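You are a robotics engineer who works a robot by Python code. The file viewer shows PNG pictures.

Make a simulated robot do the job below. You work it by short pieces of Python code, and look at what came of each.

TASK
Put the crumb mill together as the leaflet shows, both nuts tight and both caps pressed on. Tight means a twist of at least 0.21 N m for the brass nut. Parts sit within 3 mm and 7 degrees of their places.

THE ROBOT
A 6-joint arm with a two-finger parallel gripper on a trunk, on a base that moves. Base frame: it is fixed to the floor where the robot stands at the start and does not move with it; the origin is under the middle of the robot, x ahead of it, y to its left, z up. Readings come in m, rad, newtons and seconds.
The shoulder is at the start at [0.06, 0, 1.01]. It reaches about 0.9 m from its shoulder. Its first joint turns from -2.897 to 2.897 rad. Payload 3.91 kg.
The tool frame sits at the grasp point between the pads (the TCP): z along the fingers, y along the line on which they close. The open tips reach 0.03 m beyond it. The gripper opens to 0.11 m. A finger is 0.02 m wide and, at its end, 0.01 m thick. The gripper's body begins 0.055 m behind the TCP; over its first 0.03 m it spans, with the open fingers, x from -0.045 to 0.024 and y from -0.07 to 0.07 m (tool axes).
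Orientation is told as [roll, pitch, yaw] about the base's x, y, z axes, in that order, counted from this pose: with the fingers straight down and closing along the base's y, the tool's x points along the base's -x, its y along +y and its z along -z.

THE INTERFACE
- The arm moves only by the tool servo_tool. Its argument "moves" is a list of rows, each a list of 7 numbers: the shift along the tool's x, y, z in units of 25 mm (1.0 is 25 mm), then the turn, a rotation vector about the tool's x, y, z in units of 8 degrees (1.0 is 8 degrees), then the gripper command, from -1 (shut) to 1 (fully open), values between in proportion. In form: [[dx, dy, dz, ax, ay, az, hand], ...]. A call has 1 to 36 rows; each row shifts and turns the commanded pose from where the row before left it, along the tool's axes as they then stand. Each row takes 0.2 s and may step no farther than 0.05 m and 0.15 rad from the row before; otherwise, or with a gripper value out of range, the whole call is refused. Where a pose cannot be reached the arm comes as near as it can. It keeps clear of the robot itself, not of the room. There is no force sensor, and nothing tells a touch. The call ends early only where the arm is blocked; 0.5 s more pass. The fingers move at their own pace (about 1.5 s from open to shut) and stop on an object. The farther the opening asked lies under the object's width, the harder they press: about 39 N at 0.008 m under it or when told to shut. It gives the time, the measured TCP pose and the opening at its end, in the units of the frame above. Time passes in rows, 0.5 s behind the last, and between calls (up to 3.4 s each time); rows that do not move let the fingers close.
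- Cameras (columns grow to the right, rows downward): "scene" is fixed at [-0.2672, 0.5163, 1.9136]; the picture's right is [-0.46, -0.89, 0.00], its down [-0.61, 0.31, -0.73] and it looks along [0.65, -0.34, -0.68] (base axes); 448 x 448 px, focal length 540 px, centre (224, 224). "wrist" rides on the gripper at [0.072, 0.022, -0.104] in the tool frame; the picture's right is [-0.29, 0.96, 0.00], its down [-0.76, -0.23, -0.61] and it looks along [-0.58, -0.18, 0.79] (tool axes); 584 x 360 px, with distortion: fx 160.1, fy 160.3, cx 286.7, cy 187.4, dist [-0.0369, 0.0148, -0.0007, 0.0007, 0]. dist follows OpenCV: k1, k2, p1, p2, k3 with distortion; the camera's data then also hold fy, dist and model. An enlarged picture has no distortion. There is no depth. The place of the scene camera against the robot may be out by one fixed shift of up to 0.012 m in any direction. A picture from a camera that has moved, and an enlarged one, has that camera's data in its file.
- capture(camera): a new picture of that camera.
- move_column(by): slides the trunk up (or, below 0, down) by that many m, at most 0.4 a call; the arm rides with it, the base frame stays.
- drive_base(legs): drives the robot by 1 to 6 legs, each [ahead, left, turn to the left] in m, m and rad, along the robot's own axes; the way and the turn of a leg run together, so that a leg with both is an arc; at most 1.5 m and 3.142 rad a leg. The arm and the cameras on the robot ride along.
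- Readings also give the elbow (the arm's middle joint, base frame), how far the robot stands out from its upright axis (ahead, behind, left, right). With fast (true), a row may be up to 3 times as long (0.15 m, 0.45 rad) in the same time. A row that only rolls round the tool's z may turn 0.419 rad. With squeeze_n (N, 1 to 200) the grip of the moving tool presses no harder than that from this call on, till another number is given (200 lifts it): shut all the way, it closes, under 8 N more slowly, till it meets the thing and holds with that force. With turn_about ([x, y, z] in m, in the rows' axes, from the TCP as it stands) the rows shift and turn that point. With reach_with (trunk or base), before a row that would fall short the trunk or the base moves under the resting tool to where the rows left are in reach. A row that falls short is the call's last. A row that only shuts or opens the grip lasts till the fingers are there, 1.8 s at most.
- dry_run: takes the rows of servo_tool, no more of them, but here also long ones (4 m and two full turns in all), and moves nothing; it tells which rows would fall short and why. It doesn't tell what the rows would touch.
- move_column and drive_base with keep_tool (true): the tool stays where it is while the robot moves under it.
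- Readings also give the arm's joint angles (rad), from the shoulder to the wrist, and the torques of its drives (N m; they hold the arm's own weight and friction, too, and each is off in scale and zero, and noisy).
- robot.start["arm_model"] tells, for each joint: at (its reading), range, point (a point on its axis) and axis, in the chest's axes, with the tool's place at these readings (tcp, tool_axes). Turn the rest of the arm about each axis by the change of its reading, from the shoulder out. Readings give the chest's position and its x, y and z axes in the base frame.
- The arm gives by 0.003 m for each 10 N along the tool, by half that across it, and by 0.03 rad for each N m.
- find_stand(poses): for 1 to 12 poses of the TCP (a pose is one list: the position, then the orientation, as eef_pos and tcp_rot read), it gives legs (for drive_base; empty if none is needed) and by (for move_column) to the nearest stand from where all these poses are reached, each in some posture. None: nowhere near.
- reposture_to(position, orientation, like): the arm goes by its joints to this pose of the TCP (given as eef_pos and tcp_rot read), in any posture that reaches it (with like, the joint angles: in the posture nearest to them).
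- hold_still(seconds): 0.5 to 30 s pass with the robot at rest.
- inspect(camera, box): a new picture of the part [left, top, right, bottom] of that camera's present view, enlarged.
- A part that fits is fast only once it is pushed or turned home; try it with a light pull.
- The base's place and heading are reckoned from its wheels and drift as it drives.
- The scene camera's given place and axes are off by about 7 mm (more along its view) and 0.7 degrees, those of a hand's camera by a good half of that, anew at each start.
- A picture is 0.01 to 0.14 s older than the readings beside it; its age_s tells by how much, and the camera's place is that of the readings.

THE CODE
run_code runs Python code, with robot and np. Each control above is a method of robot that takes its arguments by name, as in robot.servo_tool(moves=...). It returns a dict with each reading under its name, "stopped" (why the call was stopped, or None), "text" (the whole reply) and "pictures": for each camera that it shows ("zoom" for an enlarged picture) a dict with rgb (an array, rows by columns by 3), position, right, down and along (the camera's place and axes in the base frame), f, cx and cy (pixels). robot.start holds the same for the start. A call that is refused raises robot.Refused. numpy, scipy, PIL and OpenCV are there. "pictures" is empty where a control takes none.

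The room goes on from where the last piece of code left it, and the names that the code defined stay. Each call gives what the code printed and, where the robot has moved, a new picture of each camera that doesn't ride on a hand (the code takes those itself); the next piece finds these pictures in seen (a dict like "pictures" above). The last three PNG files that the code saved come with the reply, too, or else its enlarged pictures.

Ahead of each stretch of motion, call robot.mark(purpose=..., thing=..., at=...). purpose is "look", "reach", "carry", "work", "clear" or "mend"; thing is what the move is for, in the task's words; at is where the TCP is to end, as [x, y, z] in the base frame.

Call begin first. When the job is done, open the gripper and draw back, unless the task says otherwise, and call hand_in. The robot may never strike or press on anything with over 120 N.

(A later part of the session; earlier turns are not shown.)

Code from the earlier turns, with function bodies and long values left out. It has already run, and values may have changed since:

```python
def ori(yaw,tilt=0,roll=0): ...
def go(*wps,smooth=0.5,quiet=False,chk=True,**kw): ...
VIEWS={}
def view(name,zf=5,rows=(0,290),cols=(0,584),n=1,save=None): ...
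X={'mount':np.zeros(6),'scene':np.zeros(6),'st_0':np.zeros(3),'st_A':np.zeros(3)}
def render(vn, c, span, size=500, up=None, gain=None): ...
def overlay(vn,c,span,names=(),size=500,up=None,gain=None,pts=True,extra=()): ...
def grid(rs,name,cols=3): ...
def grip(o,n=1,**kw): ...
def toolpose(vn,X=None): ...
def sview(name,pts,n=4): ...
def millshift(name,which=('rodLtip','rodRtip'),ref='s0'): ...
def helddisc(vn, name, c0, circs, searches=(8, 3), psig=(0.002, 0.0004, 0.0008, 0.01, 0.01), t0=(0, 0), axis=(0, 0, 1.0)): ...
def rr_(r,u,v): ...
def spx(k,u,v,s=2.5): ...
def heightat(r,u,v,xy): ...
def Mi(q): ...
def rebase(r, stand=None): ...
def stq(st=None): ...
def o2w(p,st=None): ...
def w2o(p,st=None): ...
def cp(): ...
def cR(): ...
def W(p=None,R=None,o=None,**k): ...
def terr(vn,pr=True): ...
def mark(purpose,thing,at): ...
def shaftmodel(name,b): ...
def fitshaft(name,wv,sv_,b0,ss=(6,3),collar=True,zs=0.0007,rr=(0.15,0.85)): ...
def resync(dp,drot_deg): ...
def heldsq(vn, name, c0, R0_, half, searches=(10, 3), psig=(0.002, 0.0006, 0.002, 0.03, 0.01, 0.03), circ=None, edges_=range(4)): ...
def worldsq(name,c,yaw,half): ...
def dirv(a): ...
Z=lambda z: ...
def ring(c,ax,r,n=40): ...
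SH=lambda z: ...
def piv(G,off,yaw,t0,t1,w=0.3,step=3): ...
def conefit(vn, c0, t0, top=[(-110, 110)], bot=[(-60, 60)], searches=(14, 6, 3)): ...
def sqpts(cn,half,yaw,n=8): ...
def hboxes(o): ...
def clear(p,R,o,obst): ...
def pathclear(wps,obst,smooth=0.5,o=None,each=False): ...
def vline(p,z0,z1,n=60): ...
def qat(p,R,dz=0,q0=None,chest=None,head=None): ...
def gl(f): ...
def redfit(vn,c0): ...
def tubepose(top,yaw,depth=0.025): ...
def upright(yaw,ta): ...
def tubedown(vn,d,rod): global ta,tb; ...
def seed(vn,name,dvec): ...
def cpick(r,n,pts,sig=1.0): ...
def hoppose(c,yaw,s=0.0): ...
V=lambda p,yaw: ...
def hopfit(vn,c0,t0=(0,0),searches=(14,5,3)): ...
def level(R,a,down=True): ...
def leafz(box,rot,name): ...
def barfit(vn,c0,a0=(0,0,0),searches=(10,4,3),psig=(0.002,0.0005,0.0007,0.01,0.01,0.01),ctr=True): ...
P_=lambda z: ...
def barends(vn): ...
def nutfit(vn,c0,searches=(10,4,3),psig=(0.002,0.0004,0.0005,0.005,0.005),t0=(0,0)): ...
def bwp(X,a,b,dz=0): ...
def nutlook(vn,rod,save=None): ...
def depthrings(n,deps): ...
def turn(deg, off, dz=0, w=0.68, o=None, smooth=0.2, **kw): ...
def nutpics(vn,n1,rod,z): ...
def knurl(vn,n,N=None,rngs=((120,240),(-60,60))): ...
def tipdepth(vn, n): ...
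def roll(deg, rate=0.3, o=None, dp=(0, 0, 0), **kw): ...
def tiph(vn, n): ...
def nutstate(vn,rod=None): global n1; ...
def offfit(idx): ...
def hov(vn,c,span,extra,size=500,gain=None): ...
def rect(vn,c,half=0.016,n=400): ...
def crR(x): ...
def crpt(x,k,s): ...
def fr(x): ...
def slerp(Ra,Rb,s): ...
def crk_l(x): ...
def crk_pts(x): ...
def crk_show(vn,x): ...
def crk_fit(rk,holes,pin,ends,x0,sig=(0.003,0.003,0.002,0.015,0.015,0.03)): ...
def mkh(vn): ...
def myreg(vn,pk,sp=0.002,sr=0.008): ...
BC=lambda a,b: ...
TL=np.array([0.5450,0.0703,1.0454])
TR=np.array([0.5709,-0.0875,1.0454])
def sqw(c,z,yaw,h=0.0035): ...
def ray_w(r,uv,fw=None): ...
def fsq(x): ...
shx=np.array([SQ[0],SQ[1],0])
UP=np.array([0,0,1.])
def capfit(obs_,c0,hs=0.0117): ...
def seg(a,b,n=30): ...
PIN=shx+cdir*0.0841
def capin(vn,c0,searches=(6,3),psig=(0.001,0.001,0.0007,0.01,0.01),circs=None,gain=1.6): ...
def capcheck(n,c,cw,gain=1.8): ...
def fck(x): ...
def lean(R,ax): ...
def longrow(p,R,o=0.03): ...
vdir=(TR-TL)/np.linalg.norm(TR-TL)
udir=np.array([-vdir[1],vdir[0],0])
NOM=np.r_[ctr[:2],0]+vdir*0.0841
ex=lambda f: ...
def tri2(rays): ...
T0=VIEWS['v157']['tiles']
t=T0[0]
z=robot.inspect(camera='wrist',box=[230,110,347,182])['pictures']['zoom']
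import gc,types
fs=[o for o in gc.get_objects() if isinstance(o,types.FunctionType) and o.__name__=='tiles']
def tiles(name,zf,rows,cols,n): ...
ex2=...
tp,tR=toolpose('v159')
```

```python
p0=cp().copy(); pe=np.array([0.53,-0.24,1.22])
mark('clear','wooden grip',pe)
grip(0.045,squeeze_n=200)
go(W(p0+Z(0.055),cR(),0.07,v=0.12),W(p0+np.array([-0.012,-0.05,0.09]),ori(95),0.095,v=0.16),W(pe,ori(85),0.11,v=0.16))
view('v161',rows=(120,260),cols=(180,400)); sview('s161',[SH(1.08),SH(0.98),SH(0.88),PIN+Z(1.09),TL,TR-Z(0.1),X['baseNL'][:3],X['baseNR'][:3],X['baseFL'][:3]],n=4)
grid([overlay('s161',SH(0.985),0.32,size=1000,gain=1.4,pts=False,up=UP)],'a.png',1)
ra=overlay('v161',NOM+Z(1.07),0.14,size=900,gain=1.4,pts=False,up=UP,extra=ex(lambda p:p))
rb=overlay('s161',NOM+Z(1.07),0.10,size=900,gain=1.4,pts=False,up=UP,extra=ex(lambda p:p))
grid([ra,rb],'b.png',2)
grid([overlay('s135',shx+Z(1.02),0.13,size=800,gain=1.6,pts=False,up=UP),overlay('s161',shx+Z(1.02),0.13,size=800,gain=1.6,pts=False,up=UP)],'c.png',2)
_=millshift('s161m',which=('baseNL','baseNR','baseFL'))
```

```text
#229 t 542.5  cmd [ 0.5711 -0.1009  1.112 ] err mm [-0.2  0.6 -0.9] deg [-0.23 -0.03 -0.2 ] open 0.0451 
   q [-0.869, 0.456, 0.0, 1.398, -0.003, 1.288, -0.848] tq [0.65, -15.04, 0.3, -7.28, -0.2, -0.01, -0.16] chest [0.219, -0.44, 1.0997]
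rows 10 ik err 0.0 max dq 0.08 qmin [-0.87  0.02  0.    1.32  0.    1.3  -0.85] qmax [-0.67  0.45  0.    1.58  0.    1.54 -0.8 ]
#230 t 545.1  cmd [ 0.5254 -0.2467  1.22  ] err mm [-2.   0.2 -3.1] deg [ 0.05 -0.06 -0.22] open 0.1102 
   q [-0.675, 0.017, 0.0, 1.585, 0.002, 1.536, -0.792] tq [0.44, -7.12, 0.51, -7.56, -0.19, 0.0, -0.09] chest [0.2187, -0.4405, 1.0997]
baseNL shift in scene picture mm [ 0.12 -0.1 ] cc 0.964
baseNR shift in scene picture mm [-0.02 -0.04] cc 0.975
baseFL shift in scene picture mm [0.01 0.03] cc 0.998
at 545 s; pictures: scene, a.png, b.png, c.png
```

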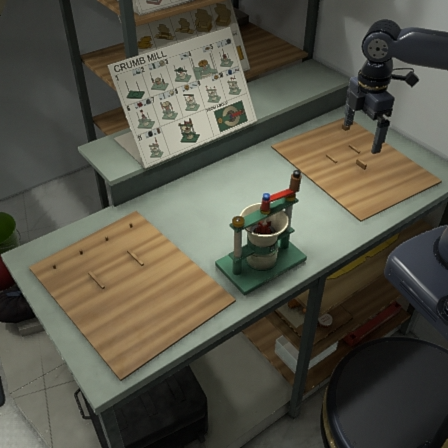

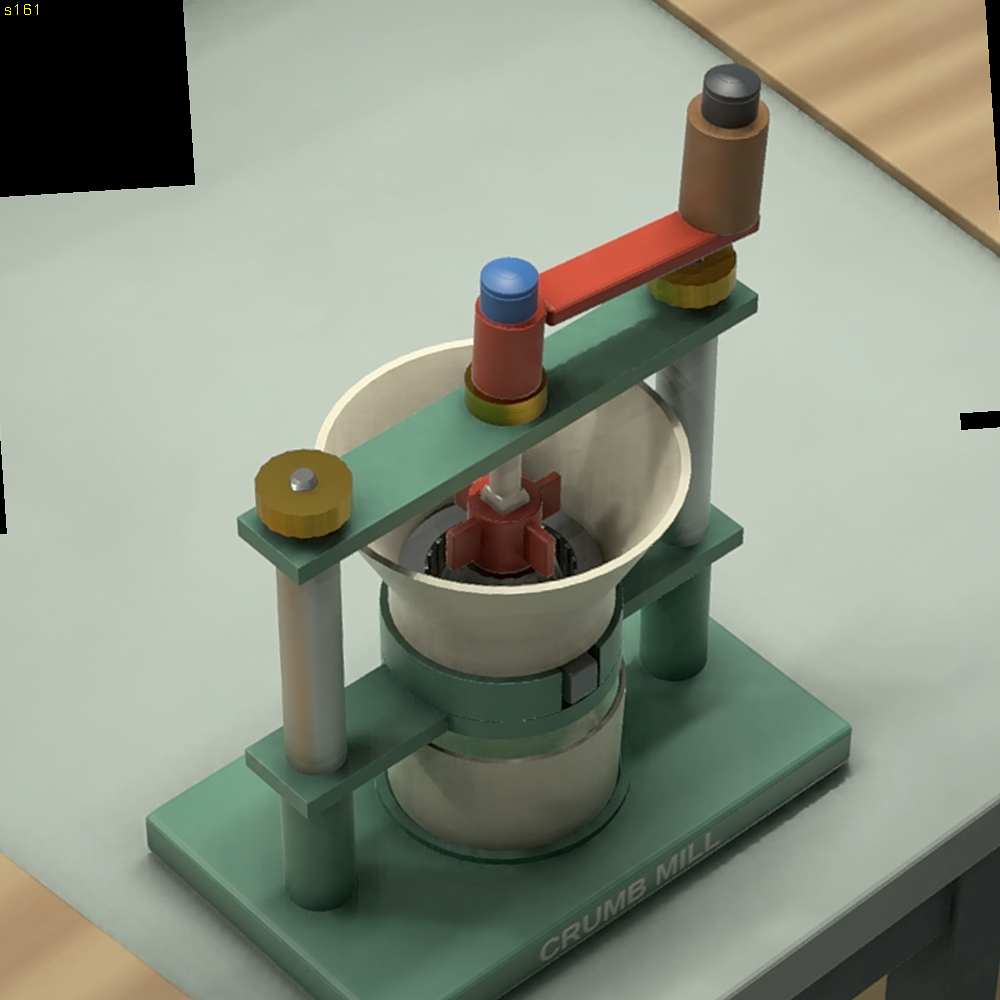

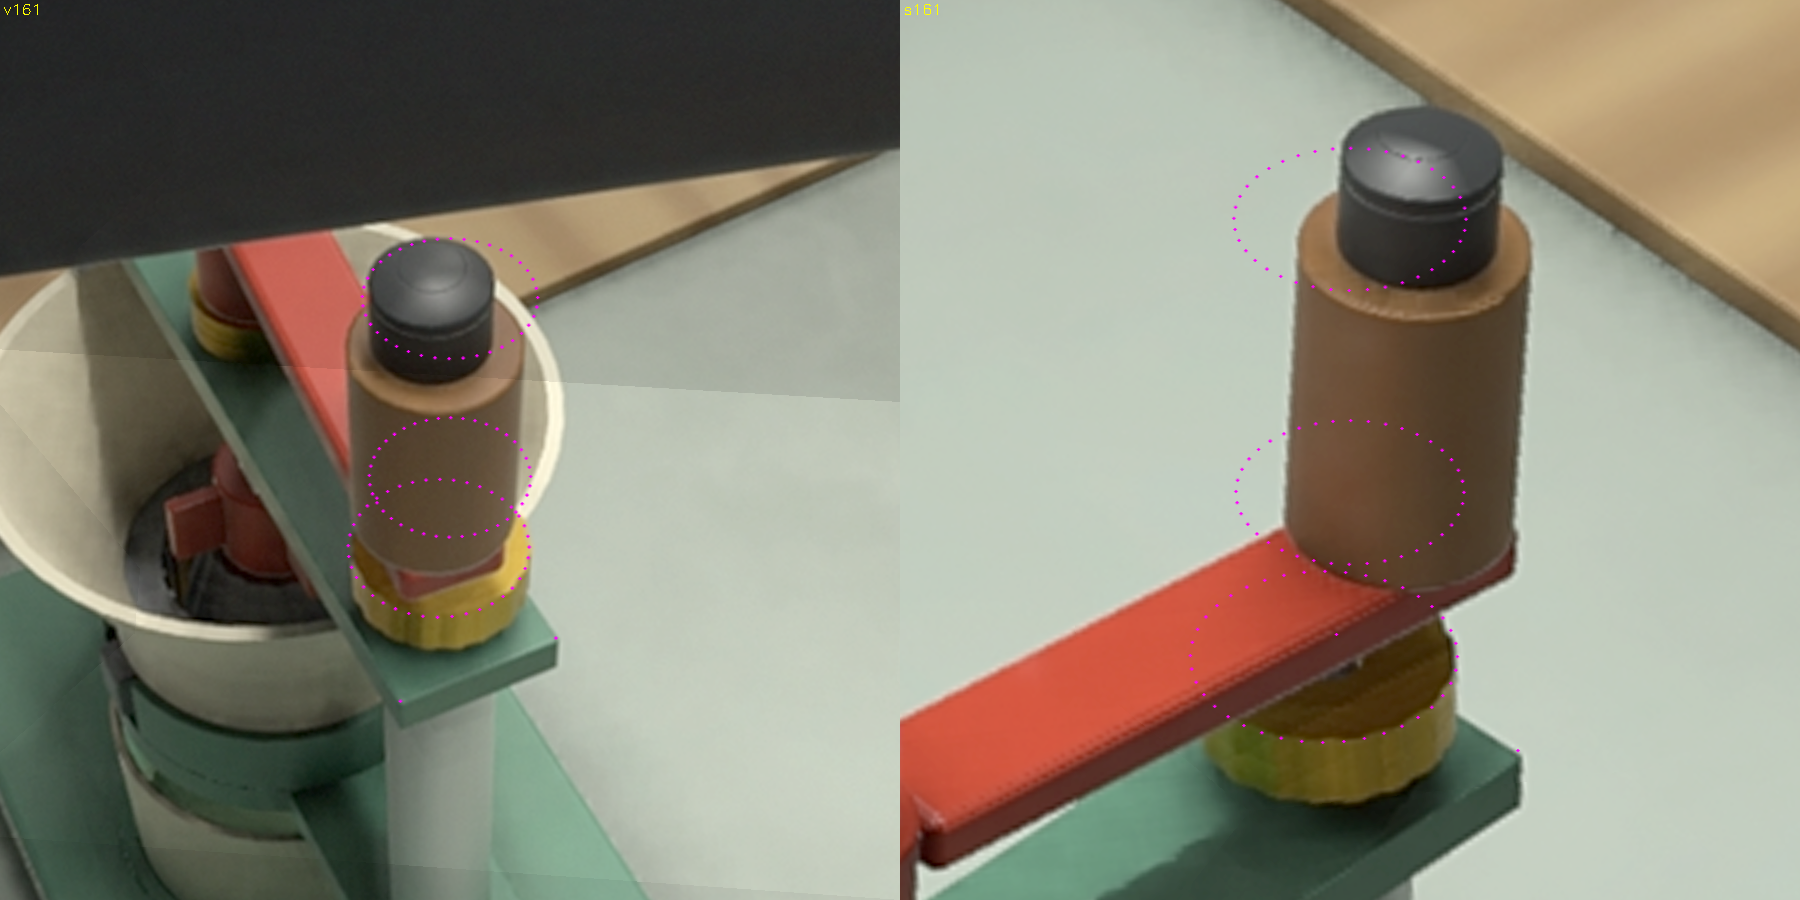

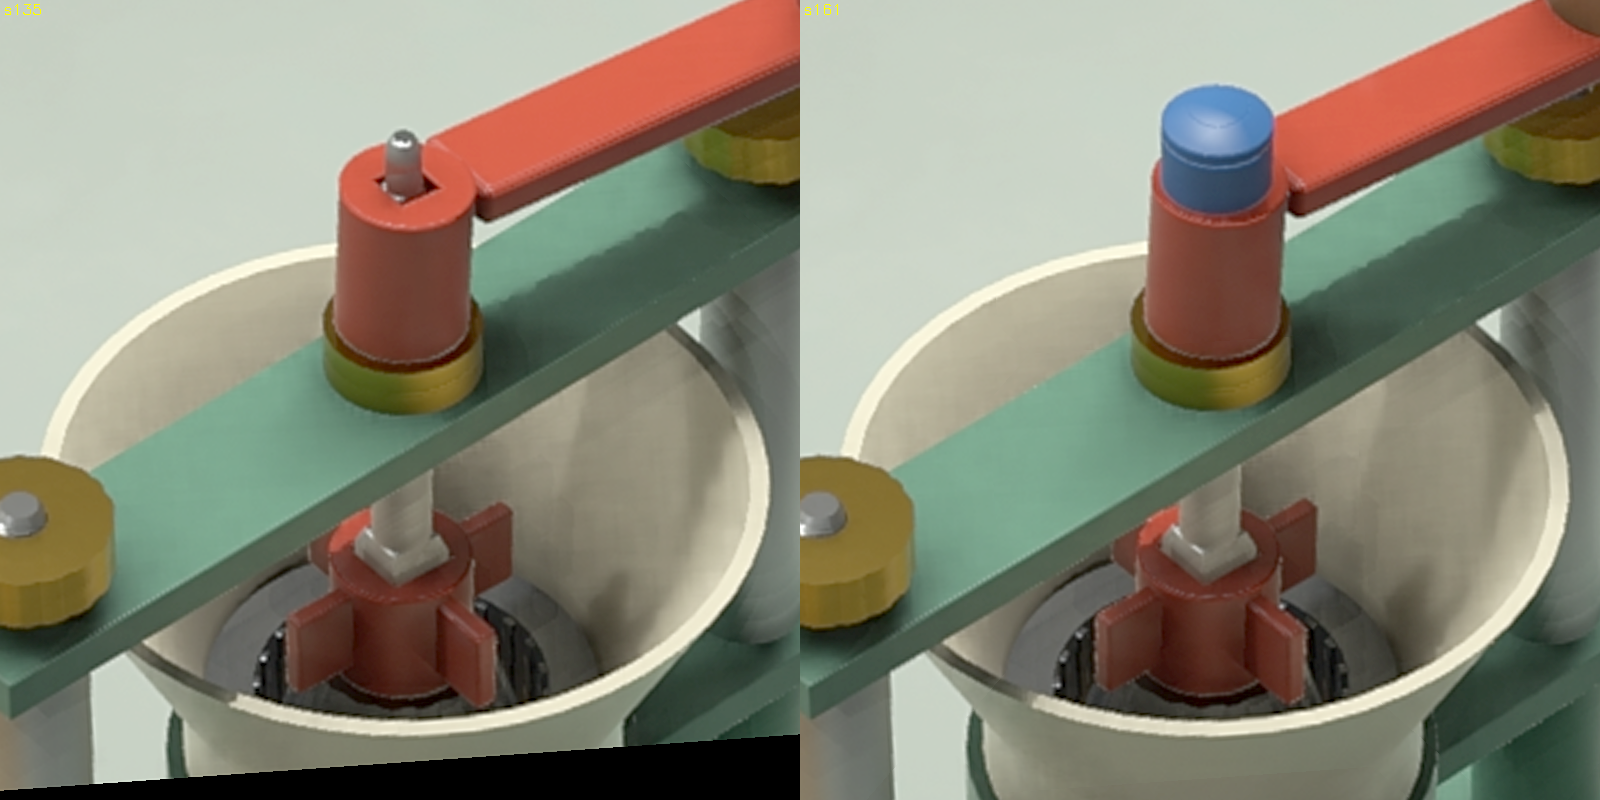

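Request:
hand_in()

```text
Handed in.
```

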